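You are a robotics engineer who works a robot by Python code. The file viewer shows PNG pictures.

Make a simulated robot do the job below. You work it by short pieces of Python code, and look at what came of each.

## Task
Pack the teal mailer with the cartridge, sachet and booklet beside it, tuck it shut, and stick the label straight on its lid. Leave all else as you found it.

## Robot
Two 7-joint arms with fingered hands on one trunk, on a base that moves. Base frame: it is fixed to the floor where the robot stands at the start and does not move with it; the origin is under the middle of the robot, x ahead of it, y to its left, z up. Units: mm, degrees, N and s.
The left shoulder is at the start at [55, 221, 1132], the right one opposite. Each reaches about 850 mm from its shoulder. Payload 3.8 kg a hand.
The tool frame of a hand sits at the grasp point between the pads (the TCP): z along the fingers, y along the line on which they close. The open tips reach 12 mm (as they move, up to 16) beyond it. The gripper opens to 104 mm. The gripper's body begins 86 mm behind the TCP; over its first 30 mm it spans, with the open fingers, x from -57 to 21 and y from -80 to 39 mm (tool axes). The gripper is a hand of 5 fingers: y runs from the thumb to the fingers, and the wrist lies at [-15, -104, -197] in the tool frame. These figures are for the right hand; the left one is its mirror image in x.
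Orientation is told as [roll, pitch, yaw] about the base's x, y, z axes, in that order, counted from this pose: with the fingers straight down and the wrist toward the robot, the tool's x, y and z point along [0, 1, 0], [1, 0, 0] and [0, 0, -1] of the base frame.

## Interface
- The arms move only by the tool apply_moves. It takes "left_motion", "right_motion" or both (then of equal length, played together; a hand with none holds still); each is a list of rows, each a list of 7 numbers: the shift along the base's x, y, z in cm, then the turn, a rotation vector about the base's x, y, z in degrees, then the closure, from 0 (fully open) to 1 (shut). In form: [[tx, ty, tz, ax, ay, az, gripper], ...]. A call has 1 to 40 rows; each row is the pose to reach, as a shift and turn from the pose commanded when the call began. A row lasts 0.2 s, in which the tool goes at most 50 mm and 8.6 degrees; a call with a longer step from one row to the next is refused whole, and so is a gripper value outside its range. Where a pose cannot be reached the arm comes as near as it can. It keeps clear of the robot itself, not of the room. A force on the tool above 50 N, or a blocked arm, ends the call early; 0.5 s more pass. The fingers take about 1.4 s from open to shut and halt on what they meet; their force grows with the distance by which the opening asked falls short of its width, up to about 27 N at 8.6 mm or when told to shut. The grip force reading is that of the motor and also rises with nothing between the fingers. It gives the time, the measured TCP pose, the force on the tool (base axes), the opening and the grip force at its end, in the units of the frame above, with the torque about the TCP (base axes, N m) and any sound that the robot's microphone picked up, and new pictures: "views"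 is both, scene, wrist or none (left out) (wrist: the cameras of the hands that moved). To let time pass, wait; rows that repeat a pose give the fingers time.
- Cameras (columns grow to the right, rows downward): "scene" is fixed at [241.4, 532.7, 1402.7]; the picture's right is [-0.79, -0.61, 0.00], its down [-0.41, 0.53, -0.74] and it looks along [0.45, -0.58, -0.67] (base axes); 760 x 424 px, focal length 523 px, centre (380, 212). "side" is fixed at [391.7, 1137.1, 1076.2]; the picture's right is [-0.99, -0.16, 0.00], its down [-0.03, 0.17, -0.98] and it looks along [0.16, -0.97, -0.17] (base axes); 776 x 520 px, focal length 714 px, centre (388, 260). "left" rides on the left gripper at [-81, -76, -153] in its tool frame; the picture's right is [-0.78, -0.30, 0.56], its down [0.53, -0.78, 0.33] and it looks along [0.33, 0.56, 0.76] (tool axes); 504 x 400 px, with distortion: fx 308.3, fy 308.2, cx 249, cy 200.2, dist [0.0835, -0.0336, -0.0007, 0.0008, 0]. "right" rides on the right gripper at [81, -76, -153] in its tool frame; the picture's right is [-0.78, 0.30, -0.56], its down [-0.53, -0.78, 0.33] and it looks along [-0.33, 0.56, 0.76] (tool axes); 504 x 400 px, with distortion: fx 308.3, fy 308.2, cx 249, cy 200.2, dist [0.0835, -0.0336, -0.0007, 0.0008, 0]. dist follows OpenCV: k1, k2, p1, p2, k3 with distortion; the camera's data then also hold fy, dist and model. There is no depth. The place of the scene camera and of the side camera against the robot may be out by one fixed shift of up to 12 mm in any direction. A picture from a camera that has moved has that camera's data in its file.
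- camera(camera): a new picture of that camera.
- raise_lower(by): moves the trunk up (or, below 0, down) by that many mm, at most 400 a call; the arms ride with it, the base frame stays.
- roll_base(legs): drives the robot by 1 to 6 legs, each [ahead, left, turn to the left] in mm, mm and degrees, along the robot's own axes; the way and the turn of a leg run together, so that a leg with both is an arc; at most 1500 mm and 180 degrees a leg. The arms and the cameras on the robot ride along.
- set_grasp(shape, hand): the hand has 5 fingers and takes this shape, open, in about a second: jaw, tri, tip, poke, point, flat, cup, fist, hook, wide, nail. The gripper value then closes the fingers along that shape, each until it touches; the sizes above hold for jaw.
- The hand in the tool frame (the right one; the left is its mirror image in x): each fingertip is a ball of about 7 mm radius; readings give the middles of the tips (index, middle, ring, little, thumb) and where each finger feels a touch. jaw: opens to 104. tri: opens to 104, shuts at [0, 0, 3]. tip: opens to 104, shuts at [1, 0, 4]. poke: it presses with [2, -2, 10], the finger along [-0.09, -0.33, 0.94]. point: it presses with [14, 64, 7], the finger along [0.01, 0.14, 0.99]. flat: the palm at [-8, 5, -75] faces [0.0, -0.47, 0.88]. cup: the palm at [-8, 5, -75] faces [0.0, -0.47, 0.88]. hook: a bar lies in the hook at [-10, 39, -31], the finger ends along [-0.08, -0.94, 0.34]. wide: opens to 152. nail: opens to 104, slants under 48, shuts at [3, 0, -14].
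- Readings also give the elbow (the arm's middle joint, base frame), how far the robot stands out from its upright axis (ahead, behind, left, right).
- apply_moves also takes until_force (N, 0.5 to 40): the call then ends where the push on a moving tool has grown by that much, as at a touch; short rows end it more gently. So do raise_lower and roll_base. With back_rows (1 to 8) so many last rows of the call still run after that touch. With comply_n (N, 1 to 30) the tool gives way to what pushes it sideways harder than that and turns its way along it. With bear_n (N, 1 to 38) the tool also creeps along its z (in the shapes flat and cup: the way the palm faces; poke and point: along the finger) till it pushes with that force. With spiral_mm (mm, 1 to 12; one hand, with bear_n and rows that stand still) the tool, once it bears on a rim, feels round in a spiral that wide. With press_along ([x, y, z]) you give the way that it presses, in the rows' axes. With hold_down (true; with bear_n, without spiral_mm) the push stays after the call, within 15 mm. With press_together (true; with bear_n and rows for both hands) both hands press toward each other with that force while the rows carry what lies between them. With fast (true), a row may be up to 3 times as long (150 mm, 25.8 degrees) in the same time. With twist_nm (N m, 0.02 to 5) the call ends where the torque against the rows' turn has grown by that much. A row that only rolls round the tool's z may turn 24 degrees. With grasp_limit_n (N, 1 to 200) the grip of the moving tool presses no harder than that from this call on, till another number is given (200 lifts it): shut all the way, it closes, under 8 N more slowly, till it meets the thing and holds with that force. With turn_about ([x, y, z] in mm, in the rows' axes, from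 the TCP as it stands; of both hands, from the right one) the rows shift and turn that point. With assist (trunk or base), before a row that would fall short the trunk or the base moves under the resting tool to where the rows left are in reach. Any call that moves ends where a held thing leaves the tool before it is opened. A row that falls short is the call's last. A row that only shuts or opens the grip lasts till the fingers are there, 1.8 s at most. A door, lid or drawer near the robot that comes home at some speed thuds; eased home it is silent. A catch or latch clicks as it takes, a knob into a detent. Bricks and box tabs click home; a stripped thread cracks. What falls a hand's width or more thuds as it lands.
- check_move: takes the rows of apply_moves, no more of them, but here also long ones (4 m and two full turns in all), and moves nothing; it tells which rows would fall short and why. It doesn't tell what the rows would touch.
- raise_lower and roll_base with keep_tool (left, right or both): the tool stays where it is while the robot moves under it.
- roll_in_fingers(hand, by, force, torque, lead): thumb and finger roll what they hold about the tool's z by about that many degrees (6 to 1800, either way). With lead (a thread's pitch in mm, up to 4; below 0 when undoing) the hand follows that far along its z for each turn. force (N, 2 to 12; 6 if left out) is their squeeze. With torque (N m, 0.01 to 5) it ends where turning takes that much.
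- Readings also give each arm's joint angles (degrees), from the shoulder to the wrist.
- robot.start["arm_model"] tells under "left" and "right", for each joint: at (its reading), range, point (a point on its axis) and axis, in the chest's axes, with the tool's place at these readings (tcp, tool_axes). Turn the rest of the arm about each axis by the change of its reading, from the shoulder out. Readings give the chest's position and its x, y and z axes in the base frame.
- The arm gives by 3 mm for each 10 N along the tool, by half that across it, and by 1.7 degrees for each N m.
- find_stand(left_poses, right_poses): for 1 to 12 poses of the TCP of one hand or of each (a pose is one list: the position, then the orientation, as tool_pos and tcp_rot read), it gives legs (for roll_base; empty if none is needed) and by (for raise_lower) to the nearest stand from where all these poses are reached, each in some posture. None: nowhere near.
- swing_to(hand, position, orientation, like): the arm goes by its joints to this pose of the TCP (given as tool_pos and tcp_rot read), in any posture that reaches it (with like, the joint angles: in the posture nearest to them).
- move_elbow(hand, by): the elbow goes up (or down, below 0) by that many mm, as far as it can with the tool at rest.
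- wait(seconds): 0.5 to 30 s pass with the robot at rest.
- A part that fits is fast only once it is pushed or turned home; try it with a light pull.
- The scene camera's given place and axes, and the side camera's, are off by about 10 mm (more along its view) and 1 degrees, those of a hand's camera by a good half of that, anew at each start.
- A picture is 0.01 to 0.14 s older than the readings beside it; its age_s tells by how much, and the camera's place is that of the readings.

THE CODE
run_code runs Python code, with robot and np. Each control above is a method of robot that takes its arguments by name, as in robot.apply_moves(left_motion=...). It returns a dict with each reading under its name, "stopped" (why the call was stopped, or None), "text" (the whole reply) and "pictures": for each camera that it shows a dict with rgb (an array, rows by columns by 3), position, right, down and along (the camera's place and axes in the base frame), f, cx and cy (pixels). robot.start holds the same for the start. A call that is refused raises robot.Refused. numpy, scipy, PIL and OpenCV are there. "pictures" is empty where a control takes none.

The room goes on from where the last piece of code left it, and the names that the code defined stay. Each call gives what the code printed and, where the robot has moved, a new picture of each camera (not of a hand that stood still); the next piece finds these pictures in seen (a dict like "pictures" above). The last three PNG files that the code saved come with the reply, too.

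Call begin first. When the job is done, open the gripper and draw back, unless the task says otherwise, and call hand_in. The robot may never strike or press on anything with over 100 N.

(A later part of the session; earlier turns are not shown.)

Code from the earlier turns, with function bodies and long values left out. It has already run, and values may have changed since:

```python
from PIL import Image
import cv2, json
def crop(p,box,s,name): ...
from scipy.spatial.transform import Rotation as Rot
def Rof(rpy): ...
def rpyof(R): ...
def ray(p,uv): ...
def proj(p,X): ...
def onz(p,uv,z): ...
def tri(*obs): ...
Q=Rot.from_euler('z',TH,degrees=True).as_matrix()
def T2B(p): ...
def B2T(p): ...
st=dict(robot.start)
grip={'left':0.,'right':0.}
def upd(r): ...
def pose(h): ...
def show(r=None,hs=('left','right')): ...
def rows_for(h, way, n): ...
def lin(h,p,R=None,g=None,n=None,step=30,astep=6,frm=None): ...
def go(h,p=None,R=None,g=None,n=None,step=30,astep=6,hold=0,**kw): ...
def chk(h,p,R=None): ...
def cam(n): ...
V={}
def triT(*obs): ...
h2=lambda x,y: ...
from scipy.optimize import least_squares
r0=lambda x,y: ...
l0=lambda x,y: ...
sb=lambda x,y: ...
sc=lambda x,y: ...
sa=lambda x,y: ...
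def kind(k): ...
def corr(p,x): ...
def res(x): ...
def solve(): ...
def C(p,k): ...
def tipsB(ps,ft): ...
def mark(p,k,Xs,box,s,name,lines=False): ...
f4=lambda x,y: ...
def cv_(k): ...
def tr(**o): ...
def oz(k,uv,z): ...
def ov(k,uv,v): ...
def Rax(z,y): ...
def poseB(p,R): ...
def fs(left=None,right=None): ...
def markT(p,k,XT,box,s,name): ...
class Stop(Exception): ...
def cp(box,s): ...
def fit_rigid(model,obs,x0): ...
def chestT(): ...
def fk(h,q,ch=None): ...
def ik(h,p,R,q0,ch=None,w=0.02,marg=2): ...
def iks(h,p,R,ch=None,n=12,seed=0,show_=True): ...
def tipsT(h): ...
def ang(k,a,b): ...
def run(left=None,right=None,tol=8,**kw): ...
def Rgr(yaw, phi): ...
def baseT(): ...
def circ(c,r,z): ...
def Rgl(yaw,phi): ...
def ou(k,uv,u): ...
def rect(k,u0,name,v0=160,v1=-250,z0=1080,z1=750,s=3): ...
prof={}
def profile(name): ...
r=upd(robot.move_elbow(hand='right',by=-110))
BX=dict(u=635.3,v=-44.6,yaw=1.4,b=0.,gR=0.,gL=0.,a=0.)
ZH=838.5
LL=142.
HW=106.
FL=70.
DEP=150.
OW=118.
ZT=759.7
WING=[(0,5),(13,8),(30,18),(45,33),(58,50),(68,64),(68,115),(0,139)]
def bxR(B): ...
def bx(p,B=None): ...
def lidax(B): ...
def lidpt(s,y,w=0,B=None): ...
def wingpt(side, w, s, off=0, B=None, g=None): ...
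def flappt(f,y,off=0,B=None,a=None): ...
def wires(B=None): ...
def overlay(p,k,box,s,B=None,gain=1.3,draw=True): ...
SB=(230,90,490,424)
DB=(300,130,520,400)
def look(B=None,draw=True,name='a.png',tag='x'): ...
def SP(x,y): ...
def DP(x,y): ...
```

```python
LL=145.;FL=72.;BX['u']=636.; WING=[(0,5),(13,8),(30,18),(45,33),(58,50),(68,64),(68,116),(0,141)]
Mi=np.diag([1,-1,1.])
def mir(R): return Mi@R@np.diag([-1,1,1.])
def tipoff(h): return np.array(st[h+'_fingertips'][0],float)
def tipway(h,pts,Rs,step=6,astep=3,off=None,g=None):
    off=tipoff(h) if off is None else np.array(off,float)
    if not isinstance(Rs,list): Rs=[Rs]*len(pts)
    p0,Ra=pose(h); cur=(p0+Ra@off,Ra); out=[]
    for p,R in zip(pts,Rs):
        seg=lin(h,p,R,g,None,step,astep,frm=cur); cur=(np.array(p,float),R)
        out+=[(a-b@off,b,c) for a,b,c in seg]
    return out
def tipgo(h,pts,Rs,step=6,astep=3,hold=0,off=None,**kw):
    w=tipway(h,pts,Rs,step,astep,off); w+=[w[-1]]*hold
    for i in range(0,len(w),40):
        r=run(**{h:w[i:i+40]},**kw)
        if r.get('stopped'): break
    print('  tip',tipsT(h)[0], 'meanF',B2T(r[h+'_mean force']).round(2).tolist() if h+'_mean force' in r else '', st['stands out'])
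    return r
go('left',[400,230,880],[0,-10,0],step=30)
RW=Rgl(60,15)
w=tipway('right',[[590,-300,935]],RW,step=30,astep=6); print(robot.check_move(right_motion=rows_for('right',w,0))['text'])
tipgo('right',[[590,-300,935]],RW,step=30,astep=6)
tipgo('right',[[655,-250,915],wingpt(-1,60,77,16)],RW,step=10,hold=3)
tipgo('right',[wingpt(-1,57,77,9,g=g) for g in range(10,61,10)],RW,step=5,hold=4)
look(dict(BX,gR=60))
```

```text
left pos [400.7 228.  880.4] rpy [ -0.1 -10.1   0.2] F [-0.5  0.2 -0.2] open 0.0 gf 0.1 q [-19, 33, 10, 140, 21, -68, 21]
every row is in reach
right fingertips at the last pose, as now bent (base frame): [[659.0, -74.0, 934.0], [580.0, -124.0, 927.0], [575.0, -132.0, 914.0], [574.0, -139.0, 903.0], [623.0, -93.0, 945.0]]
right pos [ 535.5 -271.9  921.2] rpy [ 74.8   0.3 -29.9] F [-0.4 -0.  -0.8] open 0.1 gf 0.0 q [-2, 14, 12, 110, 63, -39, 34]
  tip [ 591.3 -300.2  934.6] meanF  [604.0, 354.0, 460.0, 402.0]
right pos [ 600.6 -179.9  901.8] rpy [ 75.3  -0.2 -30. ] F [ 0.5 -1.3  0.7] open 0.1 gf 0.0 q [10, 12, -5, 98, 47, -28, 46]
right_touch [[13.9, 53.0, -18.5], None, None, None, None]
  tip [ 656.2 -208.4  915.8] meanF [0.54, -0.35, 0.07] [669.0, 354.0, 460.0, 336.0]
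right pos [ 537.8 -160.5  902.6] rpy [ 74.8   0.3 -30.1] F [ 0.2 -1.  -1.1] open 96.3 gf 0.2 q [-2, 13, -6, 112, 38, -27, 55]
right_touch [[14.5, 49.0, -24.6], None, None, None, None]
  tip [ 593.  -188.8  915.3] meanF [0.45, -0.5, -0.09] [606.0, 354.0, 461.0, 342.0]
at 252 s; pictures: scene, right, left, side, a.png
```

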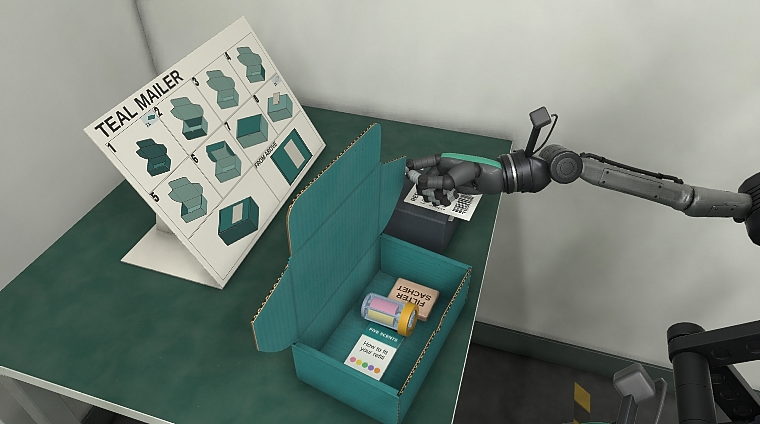

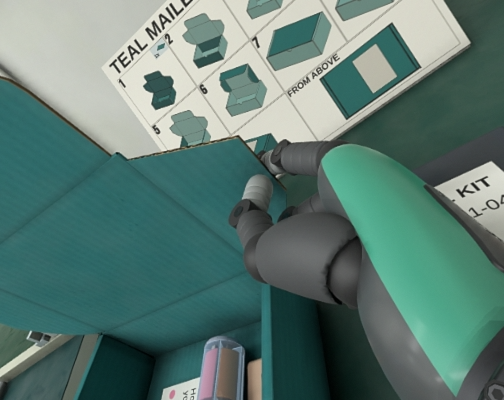

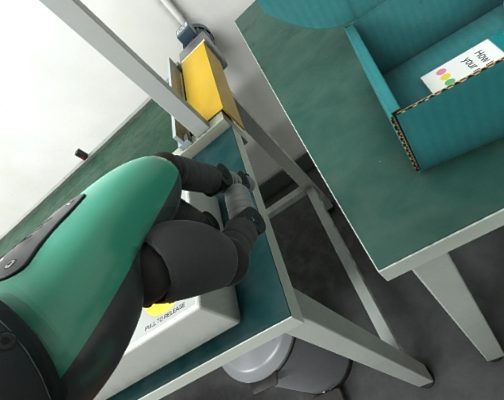

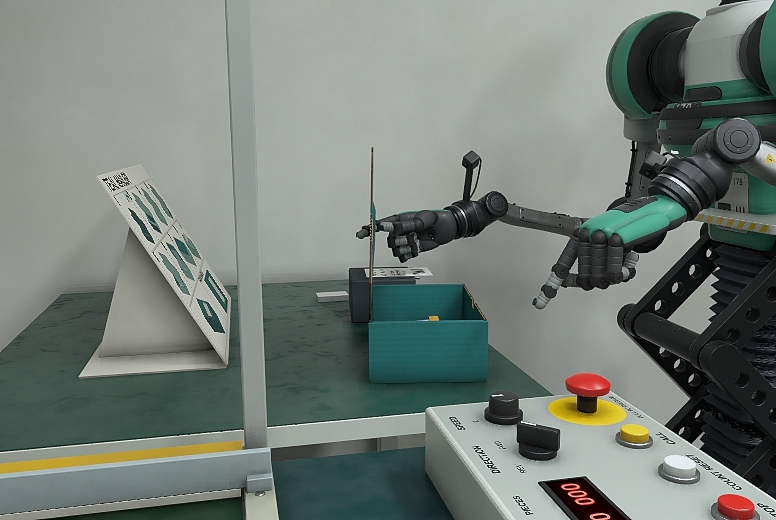

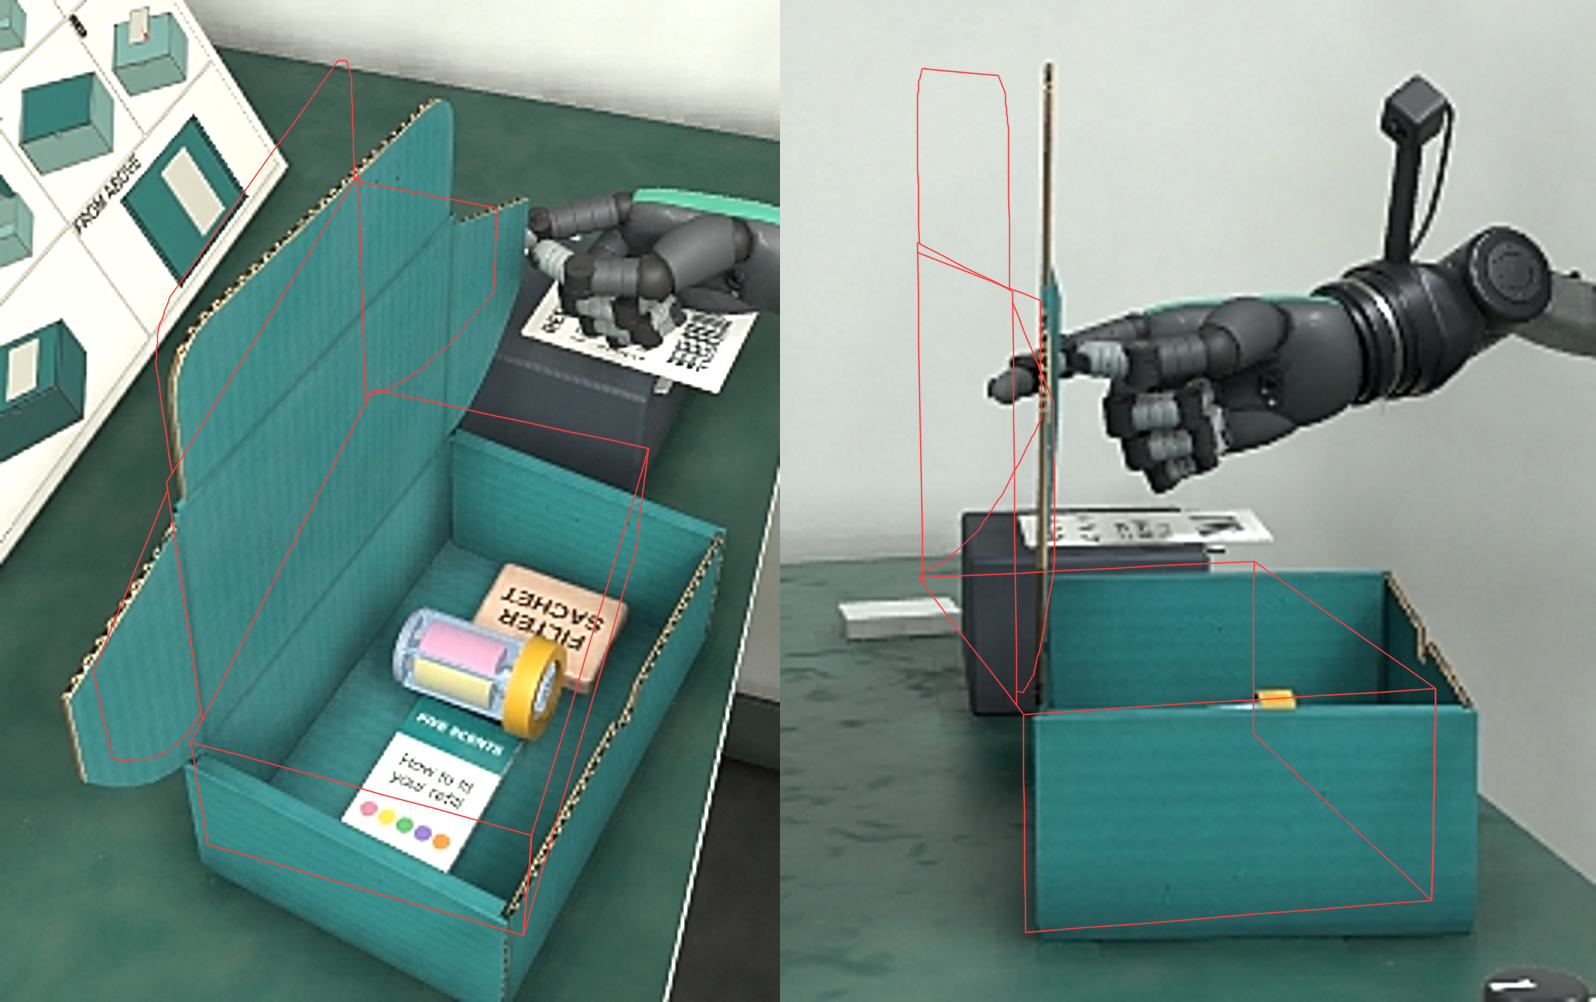

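```python
FE={'FRt':lambda B:bx([-DEP,-OW,ZH+.7],B),'FLt':lambda B:bx([-DEP,OW,ZH+.7],B),'BLt':lambda B:bx([0,OW,ZH],B),'BRt':lambda B:bx([0,-OW,ZH],B),
'FRb':lambda B:bx([-DEP,-OW,ZT],B),'FLb':lambda B:bx([-DEP,OW,ZT],B),'BLb':lambda B:bx([0,OW,ZT],B),
'cL':lambda B:lidpt(LL,HW-2,0,B),'cR':lambda B:lidpt(LL,-HW+2,0,B),
'wLt':lambda B:wingpt(1,68,116,0,B),'wLl':lambda B:wingpt(1,68,64,0,B),'wRt':lambda B:wingpt(-1,68,116,0,B),'wRl':lambda B:wingpt(-1,68,64,0,B),
'fL':lambda B:flappt(66,96,0,B),'fR':lambda B:flappt(66,-96,0,B)}
def fit(obs,keys,**init):
    B0=dict(BX,**init)
    def f(x):
        B=dict(B0,**dict(zip(keys,x)))
        return np.concatenate([proj(cv_(k),T2B(FE[n](B)))[0]-np.array(uv) for k,n,uv in obs])
    so=least_squares(f,[B0[k] for k in keys],loss='soft_l1'); BX.update(B0); BX.update(dict(zip(keys,map(float,so.x))))
    print({k:round(v,1) for k,v in BX.items()},'res',np.linalg.norm(so.fun.reshape(-1,2),axis=1).round(1))
fit([('Sx','FRt',SP(725,531)),('Sx','BLt',SP(187,765)),('Sx','BLb',SP(203,860)),('Dx','FLt',DP(1477,708)),('Dx','FLb',DP(1473,933)),('Dx','BLb',DP(1036,938)),('Dx','FRt',DP(1388,572)),('Sx','wRt',SP(528,199)),('Sx','wLt',SP(64,698)),('Sx','cR',SP(452,218))],['u','v','yaw','b','gR'])
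print(tipsT('right'),wingpt(-1,68,77),FE['FRb'](BX))
p0,Rn=pose('right')
go('right',p0+[62,-12,0],Rn,step=5)
go('right',p0+[50,-20,0],Rn,step=5)
go('right',p0+[20,-90,10],Rn,step=10)
look(dict(BX,u=636,v=-44.6,yaw=1.4))
```

```text
{'u': 609.0, 'v': -31.3, 'yaw': -10.1, 'b': 1.9, 'gR': 5.7, 'gL': 0.0, 'a': 0.0} res [0.3 0.5 2.3 1.8 1.1 1.4 0.6 0.9 1.6 0.4]
[[ 593.  -188.8  915.3]
 [ 502.  -207.6  907.9]
 [ 495.2 -214.   895.4]
 [ 491.8 -220.1  884. ]
 [ 555.1 -195.   926.5]] [ 569.3 -200.6  915.2] [ 440.6 -121.1  759.7]
right pos [ 599.5 -171.9  902.7] rpy [ 74.8   0.3 -30. ] F [-1.   0.4  0.2] open 96.3 gf 0.0 q [10, 15, -8, 99, 43, -26, 53]
right_touch [None, None, None, None, [25.0, 35.9, -20.4]]
right pos [ 588.  -181.1  901.3] rpy [ 74.8   0.3 -30.1] F [ 0.3  0.6 -0.6] open 96.3 gf 0.1 q [8, 16, -7, 101, 44, -26, 53]
right pos [ 558.  -251.1  912.6] rpy [ 74.7   0.3 -30.1] F [ 0.  -0.2  0.4] open 96.3 gf 0.0 q [1, 29, -2, 106, 59, -24, 50]
at 258 s; pictures: scene, right, side, a.png
```

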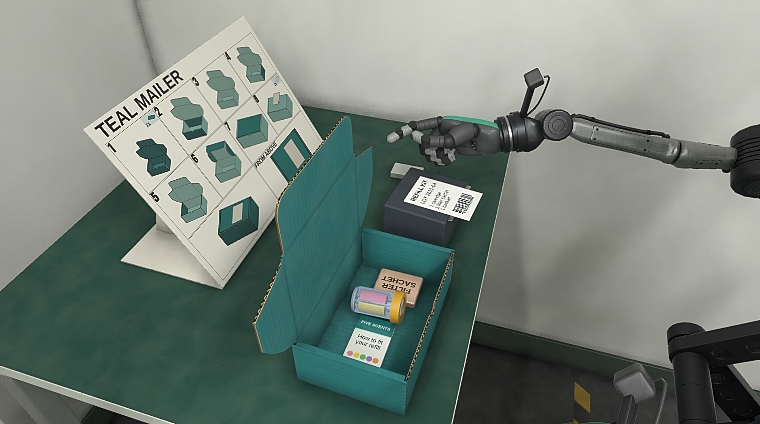

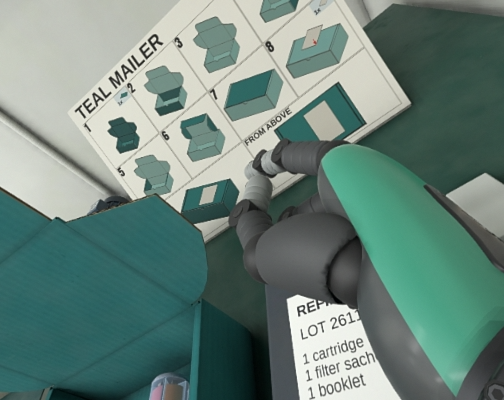

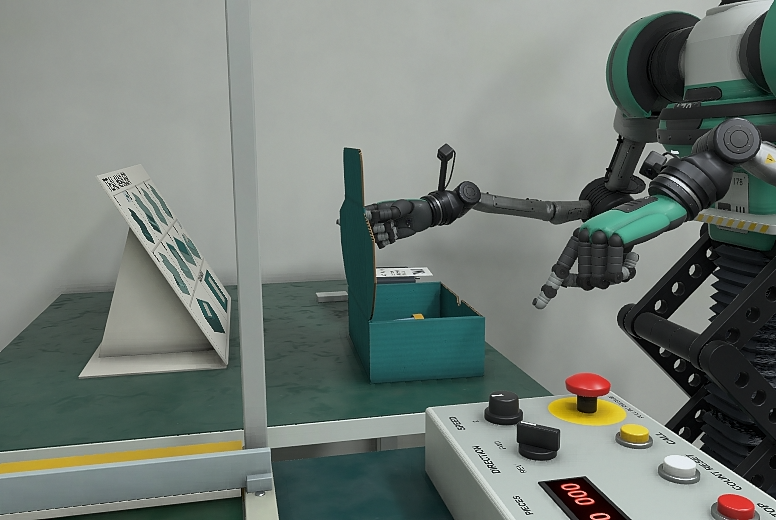

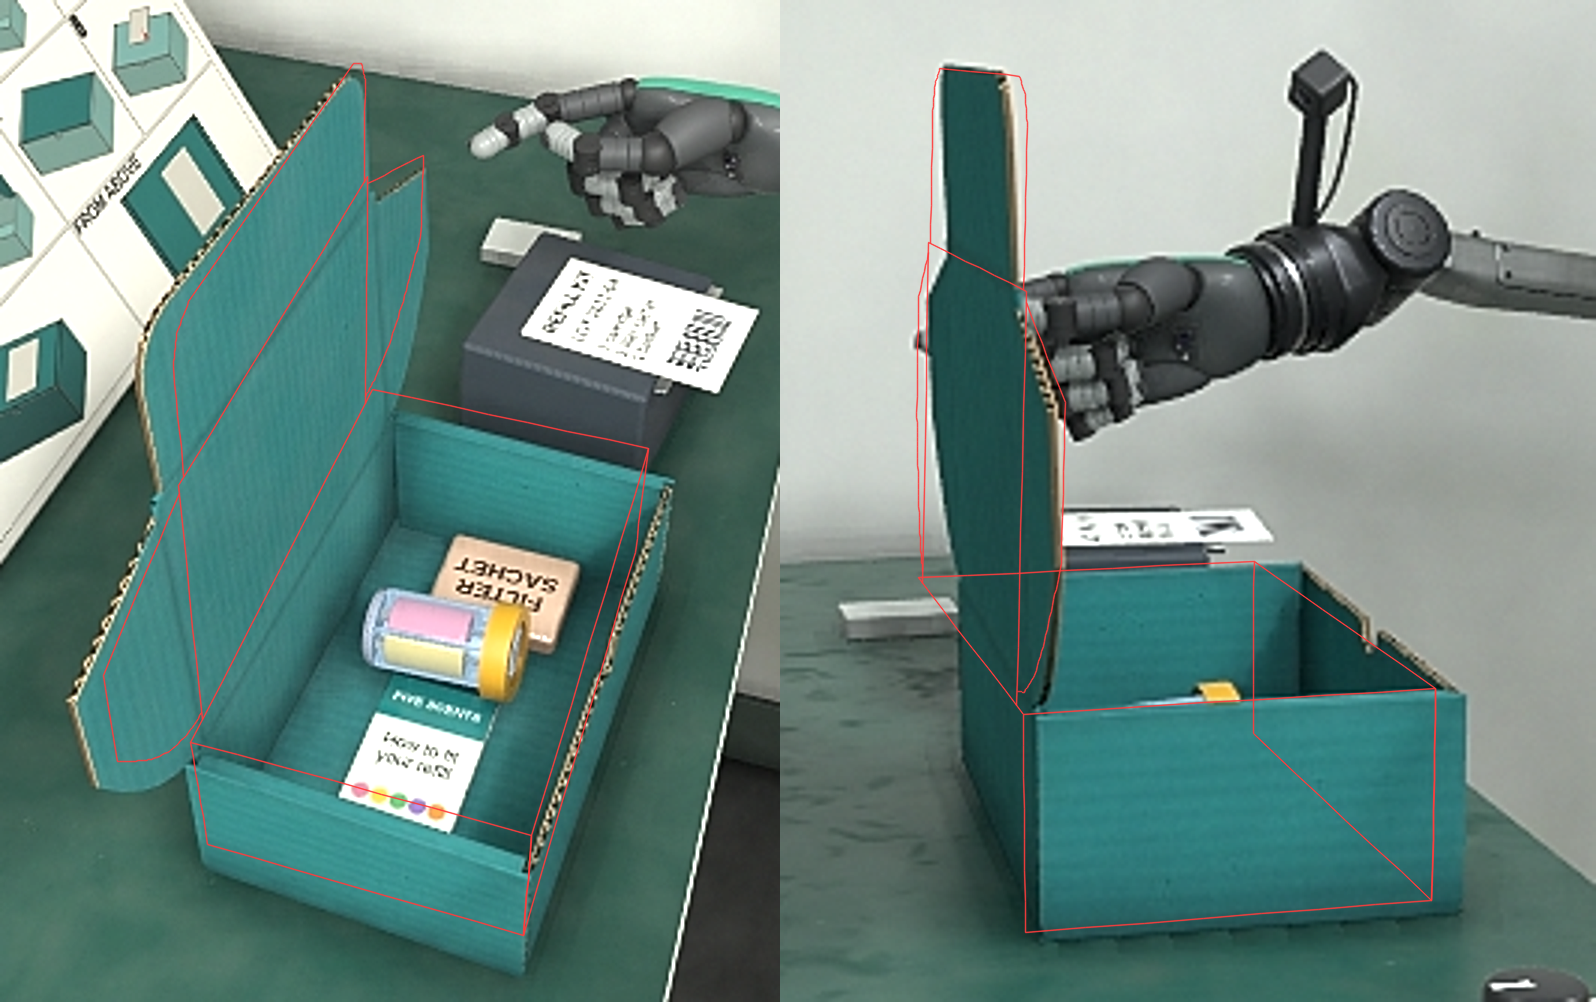

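```python
fit([('Sx','FRt',SP(673,482)),('Sx','FLt',SP(526,871)),('Sx','FLb',SP(524,975)),('Sx','BLt',SP(187,766)),('Sx','BLb',SP(203,862)),('Dx','FLt',DP(1466,693)),('Dx','FLb',DP(1462,912)),('Dx','BLb',DP(1042,940)),('Dx','FRt',DP(1303,563)),('Sx','wRt',SP(425,168)),('Sx','wLt',SP(68,702)),('Sx','cR',SP(372,198)),('Dx','cL',DP(1020,290)),('Dx','wLt',DP(1056,412))],['u','v','yaw','b','gR','gL'])
RH=Rof([0,0,-45])
hp=bx([-65,27,0])
tipgo('left',[[470,130,900],[hp[0],hp[1],880]],[Rof([0,-5,-20]),RH],step=25,astep=6)
r=tipgo('left',[[hp[0],hp[1],795]],RH,step=8,until_force=3); assert not r['stopped']
r=tipgo('left',[[hp[0],hp[1],770]],RH,step=4,until_force=2)
p0,Rn=pose('left')
r=run(left=[(p0,Rn,0)]*8,bear_n=10,hold_down=True); print(r['text'][-300:])
look()
```

```text
{'u': 625.3, 'v': -33.0, 'yaw': -1.6, 'b': -1.5, 'gR': -0.7, 'gL': -0.4, 'a': 0.0} res [0.9 2.3 1.6 0.3 2.1 1.5 1.1 0.6 0.8 0.2 2.4 1.1 0.8 1.5]
left pos [527.5  46.1 884. ] rpy [ -0.3   0.  -45.4] F [-0.4  0.7 -0.3] open 0.0 gf 0.1 q [37, 26, -29, 101, 46, -78, -11]
  tip [559.8  -5.  881.7] meanF  [626.0, 354.0, 411.0, 429.0]
STOPPED: stopped in row 11 (left hand): the force on the tool changed by as much as was asked; the commanded pose now lies on the row's line, as far along as the tool got
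left pos [527.4  46.2 799.6] rpy [ -0.1   0.  -44.8] F [ 1.  -0.6  0.7] open 0.0 gf 0.0 q [31, 25, -31, 94, 43, -67, -15]
left_touch [None, None, None, [40.1, -1.1, -44.6], None]
  tip [560.2  -4.5 797.2] meanF  [627.0, 354.0, 406.0, 429.0]
Traceback (most recent call last):
  File "code59", line 6, in <module>
    r=tipgo('left',[[hp[0],hp[1],795]],RH,step=8,until_force=3); assert not r['stopped']
                                                                        ^^^^^^^^^^^^^^^^
AssertionError
at 265 s; pictures: scene, left, side
```

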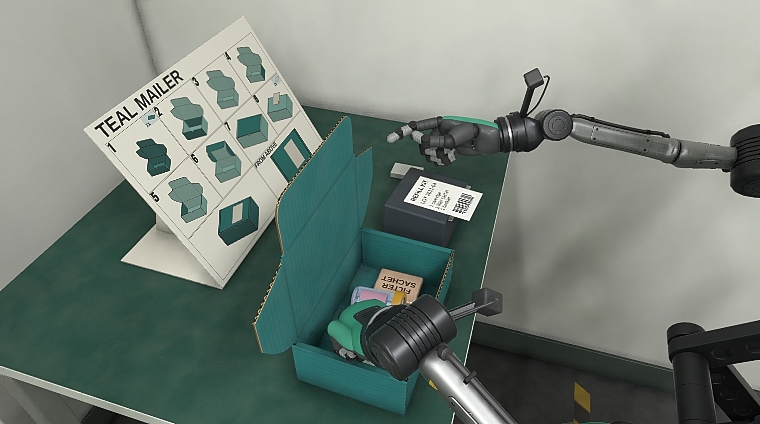

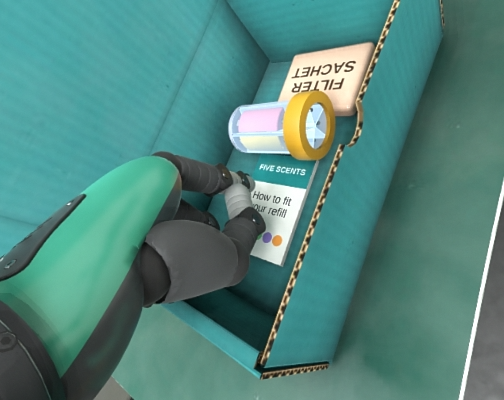

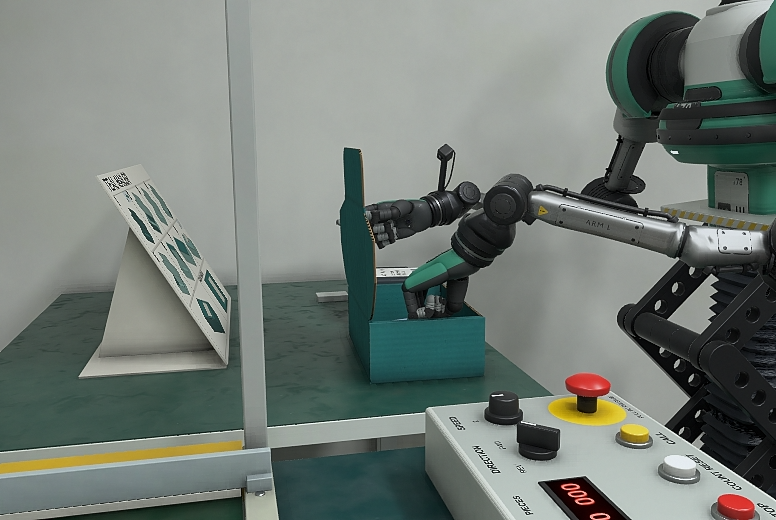

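```python
go('left',pose('left')[0]+[0,0,90],step=15)
upd(robot.set_grasp(shape='poke',hand='left')); grip['left']=0; print(st['left_fingertips'])
RH=Rof([0,0,-8]); hp=bx([-66,33,0])
tipgo('left',[[hp[0],hp[1],870]],RH,step=20,astep=6)
r=tipgo('left',[[hp[0],hp[1],795]],RH,step=8,until_force=3); assert not r['stopped']
r=tipgo('left',[[hp[0],hp[1],770]],RH,step=4,until_force=2)
p0,Rn=pose('left')
r=run(left=[(p0,Rn,0)]*8,bear_n=10,hold_down=True,press_along=[0,0,-1]); print(r['text'][-300:])
look()
```

```text
left pos [528.5  45.9 889.2] rpy [ -0.2   0.  -44.7] F [-0.1 -0.5 -0.9] open 0.0 gf 0.1 q [37, 26, -29, 101, 46, -78, -10]
[[-1.6, 5.7, 3.9], [9.6, -2.9, -45.7], [25.3, -6.5, -51.5], [37.6, -8.4, -55.0], [-9.8, 0.7, -37.8]]
left pos [553.8   4.  875. ] rpy [ 0.2 -0.3 -7.9] F [ 1.   0.8 -0.1] open 0.0 gf 0.1 q [38, 13, -35, 98, 11, -84, 30]
  tip [554.1   1.1 872.1] meanF  [627.0, 354.0, 341.0, 429.0]
left pos [559.3   5.  796.3] rpy [ 0.   0.2 -8. ] F [-0.5 -0.3 -0.4] open 0.0 gf 0.0 q [34, 13, -37, 89, 9, -72, 30]
  tip [559.5   2.  793.4] meanF  [627.0, 354.0, 341.0, 429.0]
STOPPED: stopped in row 6 (left hand): the force on the tool changed by as much as was asked; the commanded pose now lies on the row's line, as far along as the tool got
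left pos [561.5   5.8 779.5] rpy [ 0.   0.1 -8. ] F [0.6 0.8 1.8] open 0.0 gf 0.0 q [33, 12, -37, 87, 8, -69, 30]
left_touch [[-4.4, 3.3, 10.9], None, None, None, None]
  tip [561.2   2.4 776. ] meanF  [627.0, 354.0, 340.0, 429.0]
left pos [561.7   5.3 779.1] rpy [-0.2 -0.3 -8. ] F [ 1.6  0.3 12.1] open 0.0 gf 0.0 q [32, 12, -37, 87, 8, -68, 30]
left_touch [[-4.7, 2.5, 10.6], None, None, None, None]
urn about the tool's z of: [100.0, -100.0]
trunk travel left (down, up): [-260.0, 196.0]
robot x, y, heading: [13.7, -46.9, 20.6]
stands out: [626.0, 354.0, 340.0, 429.0]
chest position: [13.3, -45.6, 1189.0]
chest axes: [[0.9327, 0.3463, -0.1009], [-0.3481, 0.9375, 0.0001], [0.0946, 0.035, 0.9949]]
at 278 s; pictures: scene, left, side, a.png
```

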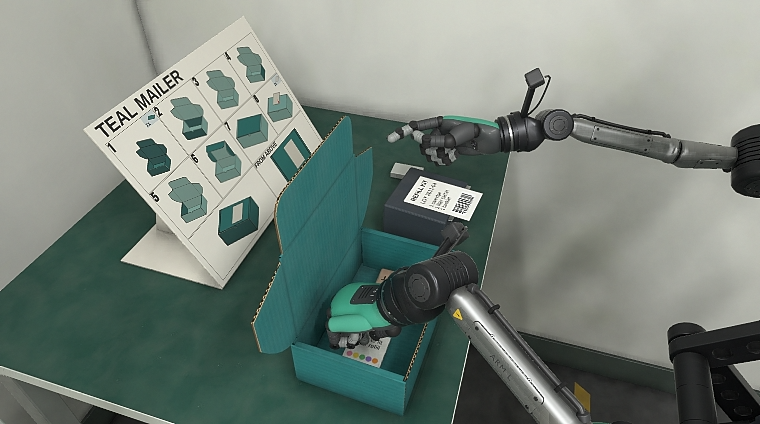

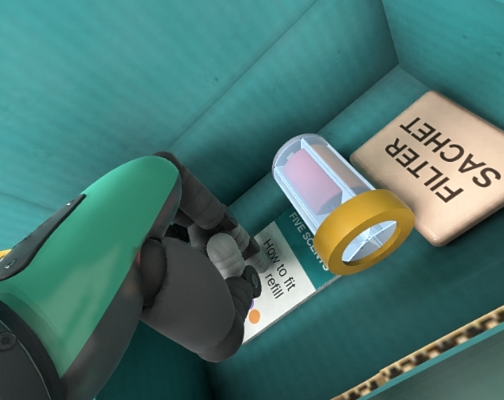

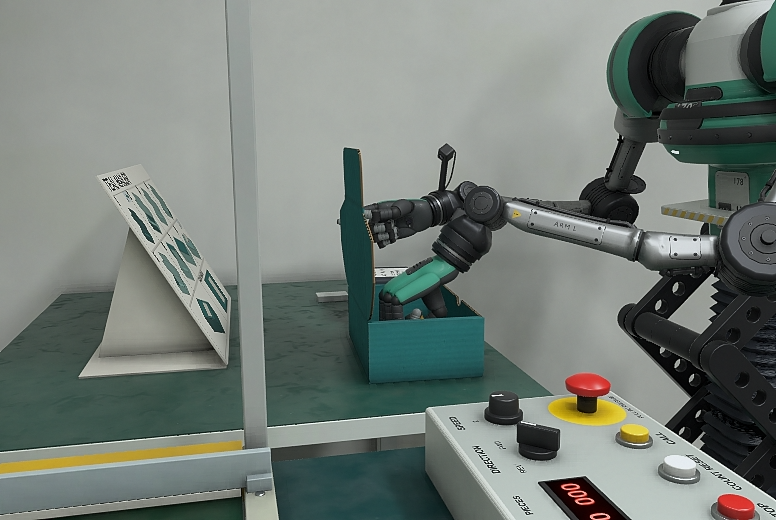

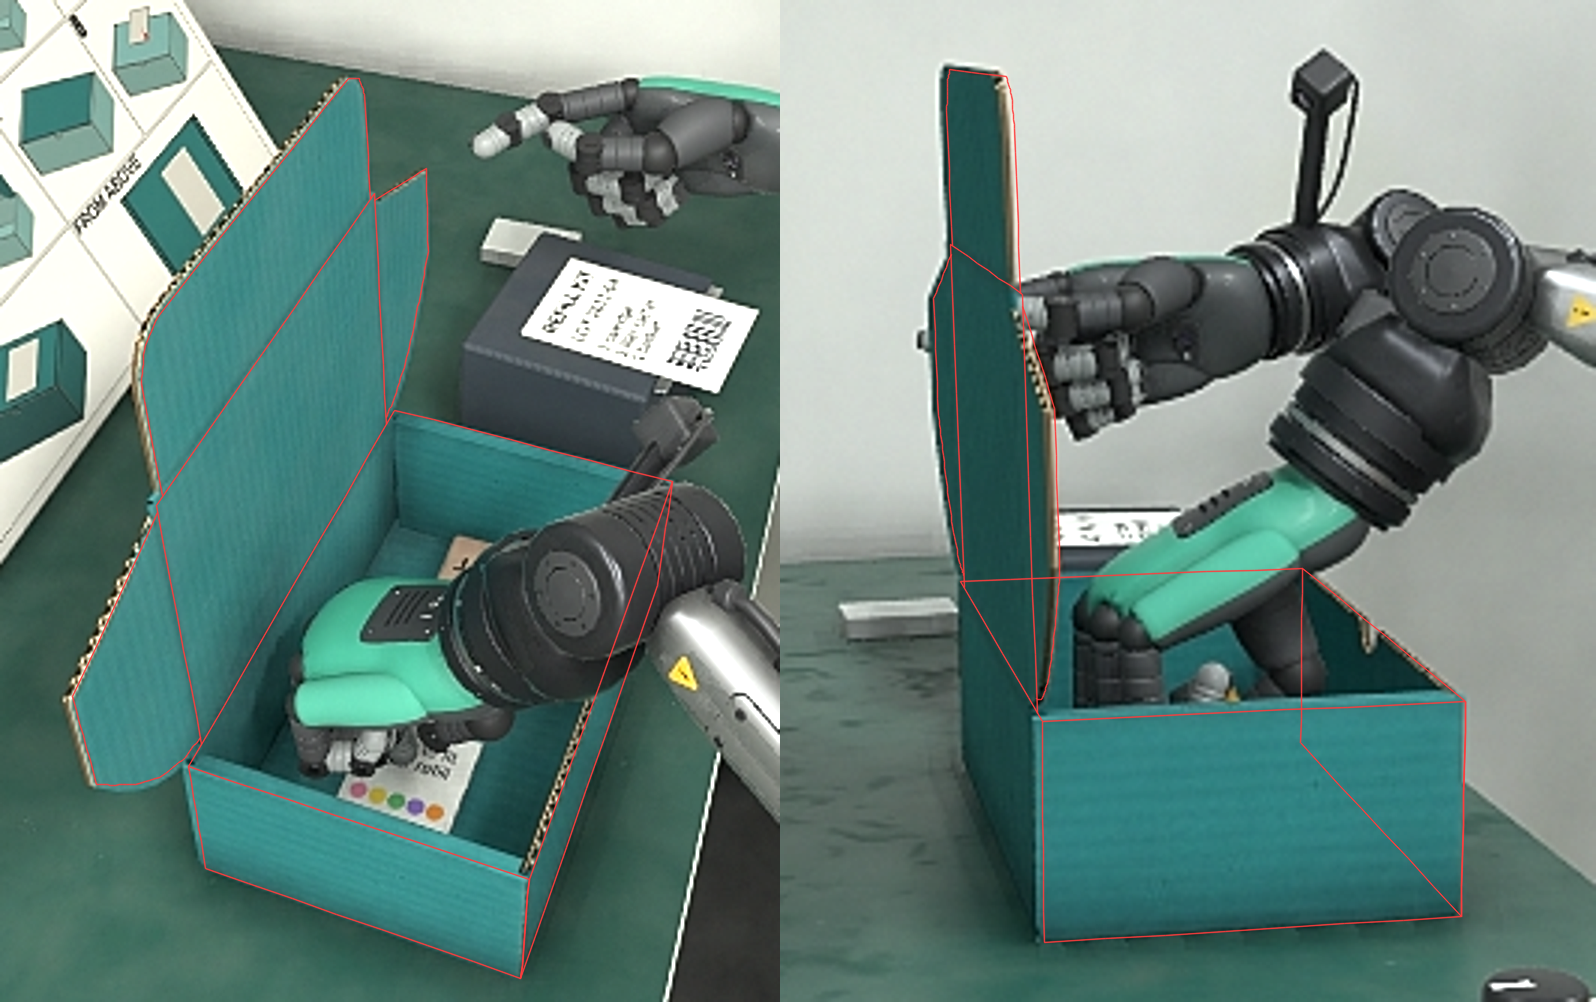

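```python
BX['u']+=1.5
tipgo('right',[wingpt(-1,95,77,20),wingpt(-1,62,77,17)],RW,step=10,hold=2)
tipgo('right',[wingpt(-1,59,77,9,g=g) for g in range(10,41,10)],RW,step=5,hold=4)
tipgo('right',[wingpt(-1,57,77,9,g=g) for g in range(50,71,10)],RW,step=5,hold=4)
show(None,['left'])
look(dict(BX,gR=70))
```

```text
right pos [ 588.2 -172.3  901. ] rpy [ 74.8   0.2 -30. ] F [ 0.1 -0.3 -0.2] open 96.3 gf 0.0 q [8, 14, -8, 101, 42, -26, 54]
left_touch [[-5.2, 3.9, 11.4], None, None, None, None]
  tip [ 643.4 -200.4  913.8] meanF [-0.35, 0.07, -0.11] [657.0, 354.0, 340.0, 352.0]
right pos [ 539.7 -163.   904.1] rpy [ 75.3  -0.1 -30. ] F [ 1.4 -1.7 -1.1] open 96.3 gf 0.2 q [-2, 13, -6, 111, 39, -27, 54]
left_touch [[-4.6, 4.4, 10.9], None, None, None, None]
right_touch [[13.7, 54.4, -14.5], None, None, None, None]
  tip [ 596.1 -190.9  917.9] meanF [1.07, -1.6, -1.03] [607.0, 354.0, 340.0, 343.0]
right pos [ 517.3 -136.3  901.2] rpy [ 75.2  -0.2 -30. ] F [ 0.6 -1.9  0. ] open 96.3 gf 0.0 q [-5, 13, -10, 115, 29, -25, 63]
left_touch [[-5.3, 4.2, 11.2], None, None, None, None]
right_touch [[14.0, 58.1, 3.7], None, None, None, None]
  tip [ 572.3 -164.9  914.9] meanF [0.82, -1.76, -0.05] [607.0, 354.0, 340.0, 342.0]
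left pos [560.5   5.2 779. ] rpy [-0.1 -0.2 -7.9] F [-0.4  0.8  9.1] open 0.0 gf 0.0 q [32, 12, -37, 87, 8, -69, 30]
at 288 s; pictures: scene, right, side, a.png
```

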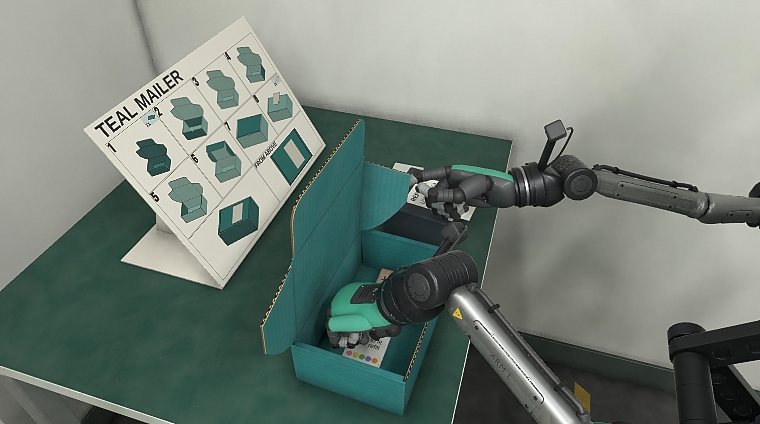

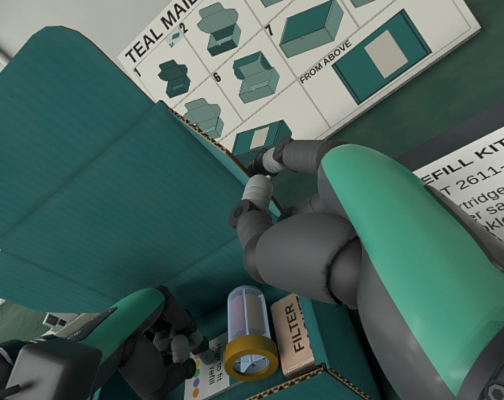

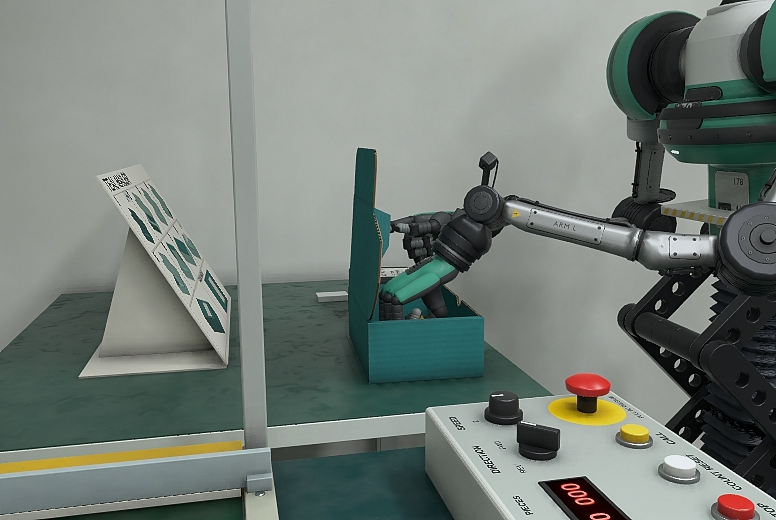

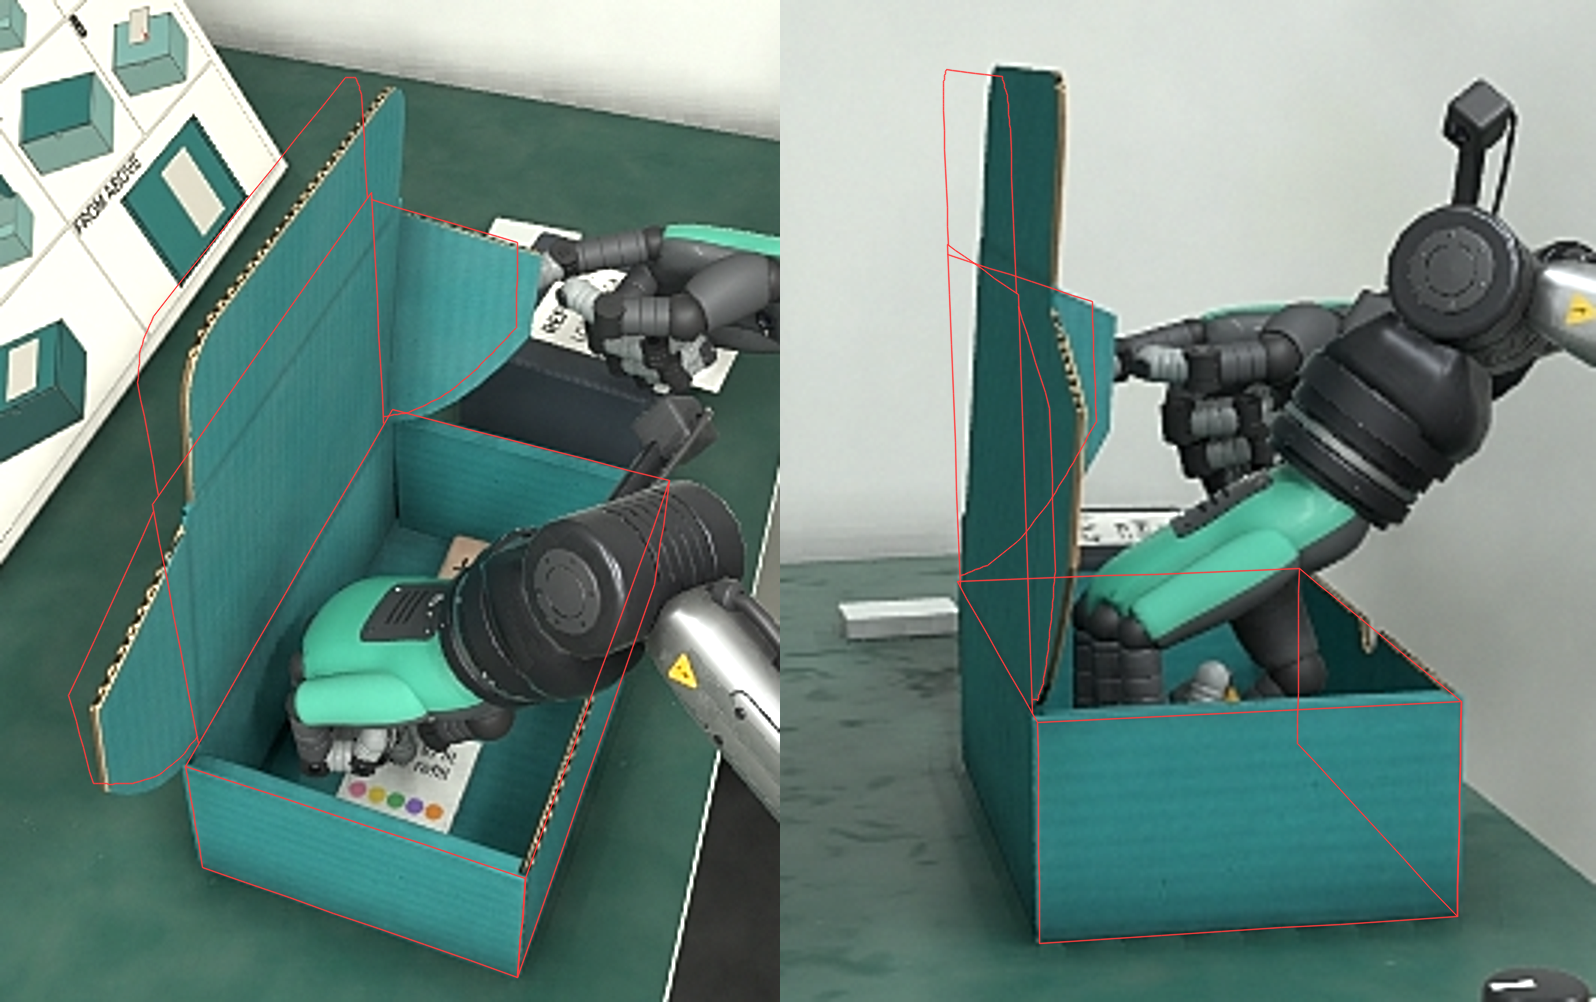

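```python
BX['b']=2
tipgo('right',[wingpt(-1,55,80,9,g=g) for g in range(80,111,10)],RW,step=5,hold=4)
BX['b']=0
tipgo('right',[wingpt(-1,55,80,9,g=g) for g in range(120,141,10)],RW,step=5,hold=5)
look(dict(BX,gR=140),name='b.png',tag='y')
tipgo('right',[wingpt(-1,57,80,9,g=g) for g in range(130,69,-15)]+[wingpt(-1,95,85,15,g=65)],RW,step=8,hold=3)
look(dict(BX,gR=100))
```

```text
right pos [510.6 -99.2 905.3] rpy [ 75.    0.1 -30.1] F [ 0.1 -2.1  0.3] open 96.3 gf 0.0 q [-4, 12, -16, 116, 14, -25, 76]
left_touch [[-4.8, 4.7, 11.0], None, None, None, None]
right_touch [[14.8, 60.8, 4.7], None, None, None, None]
  tip [ 565.6 -127.8  917.9] meanF [-0.28, -1.61, 0.74] [606.0, 354.0, 340.0, 334.0]
right pos [527.2 -72.7 904.3] rpy [ 75.    0.1 -30.1] F [-0.1 -2.4  0.4] open 96.3 gf 0.1 q [1, 10, -20, 112, 6, -25, 83]
left_touch [[-6.6, -9.0, 7.6], None, None, None, None]
right_touch [[20.2, 66.6, 5.9], None, None, None, None]
  tip [ 582.7 -100.6  917. ] meanF [-0.45, -1.78, 0.03] [608.0, 354.0, 339.0, 324.0]
right pos [ 487.5 -161.6  912.1] rpy [ 74.8  -0.3 -29.7] F [-0.5  0.4 -0.1] open 96.3 gf 0.0 q [-9, 28, -12, 122, 19, -21, 85]
left_touch [[-7.8, -9.7, 7.1], None, None, None, None]
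  tip [ 543.2 -189.   925.2] meanF [-0.16, -0.27, -0.27] [608.0, 354.0, 339.0, 427.0]
at 298 s; pictures: scene, right, left, side, b.png, a.png
```

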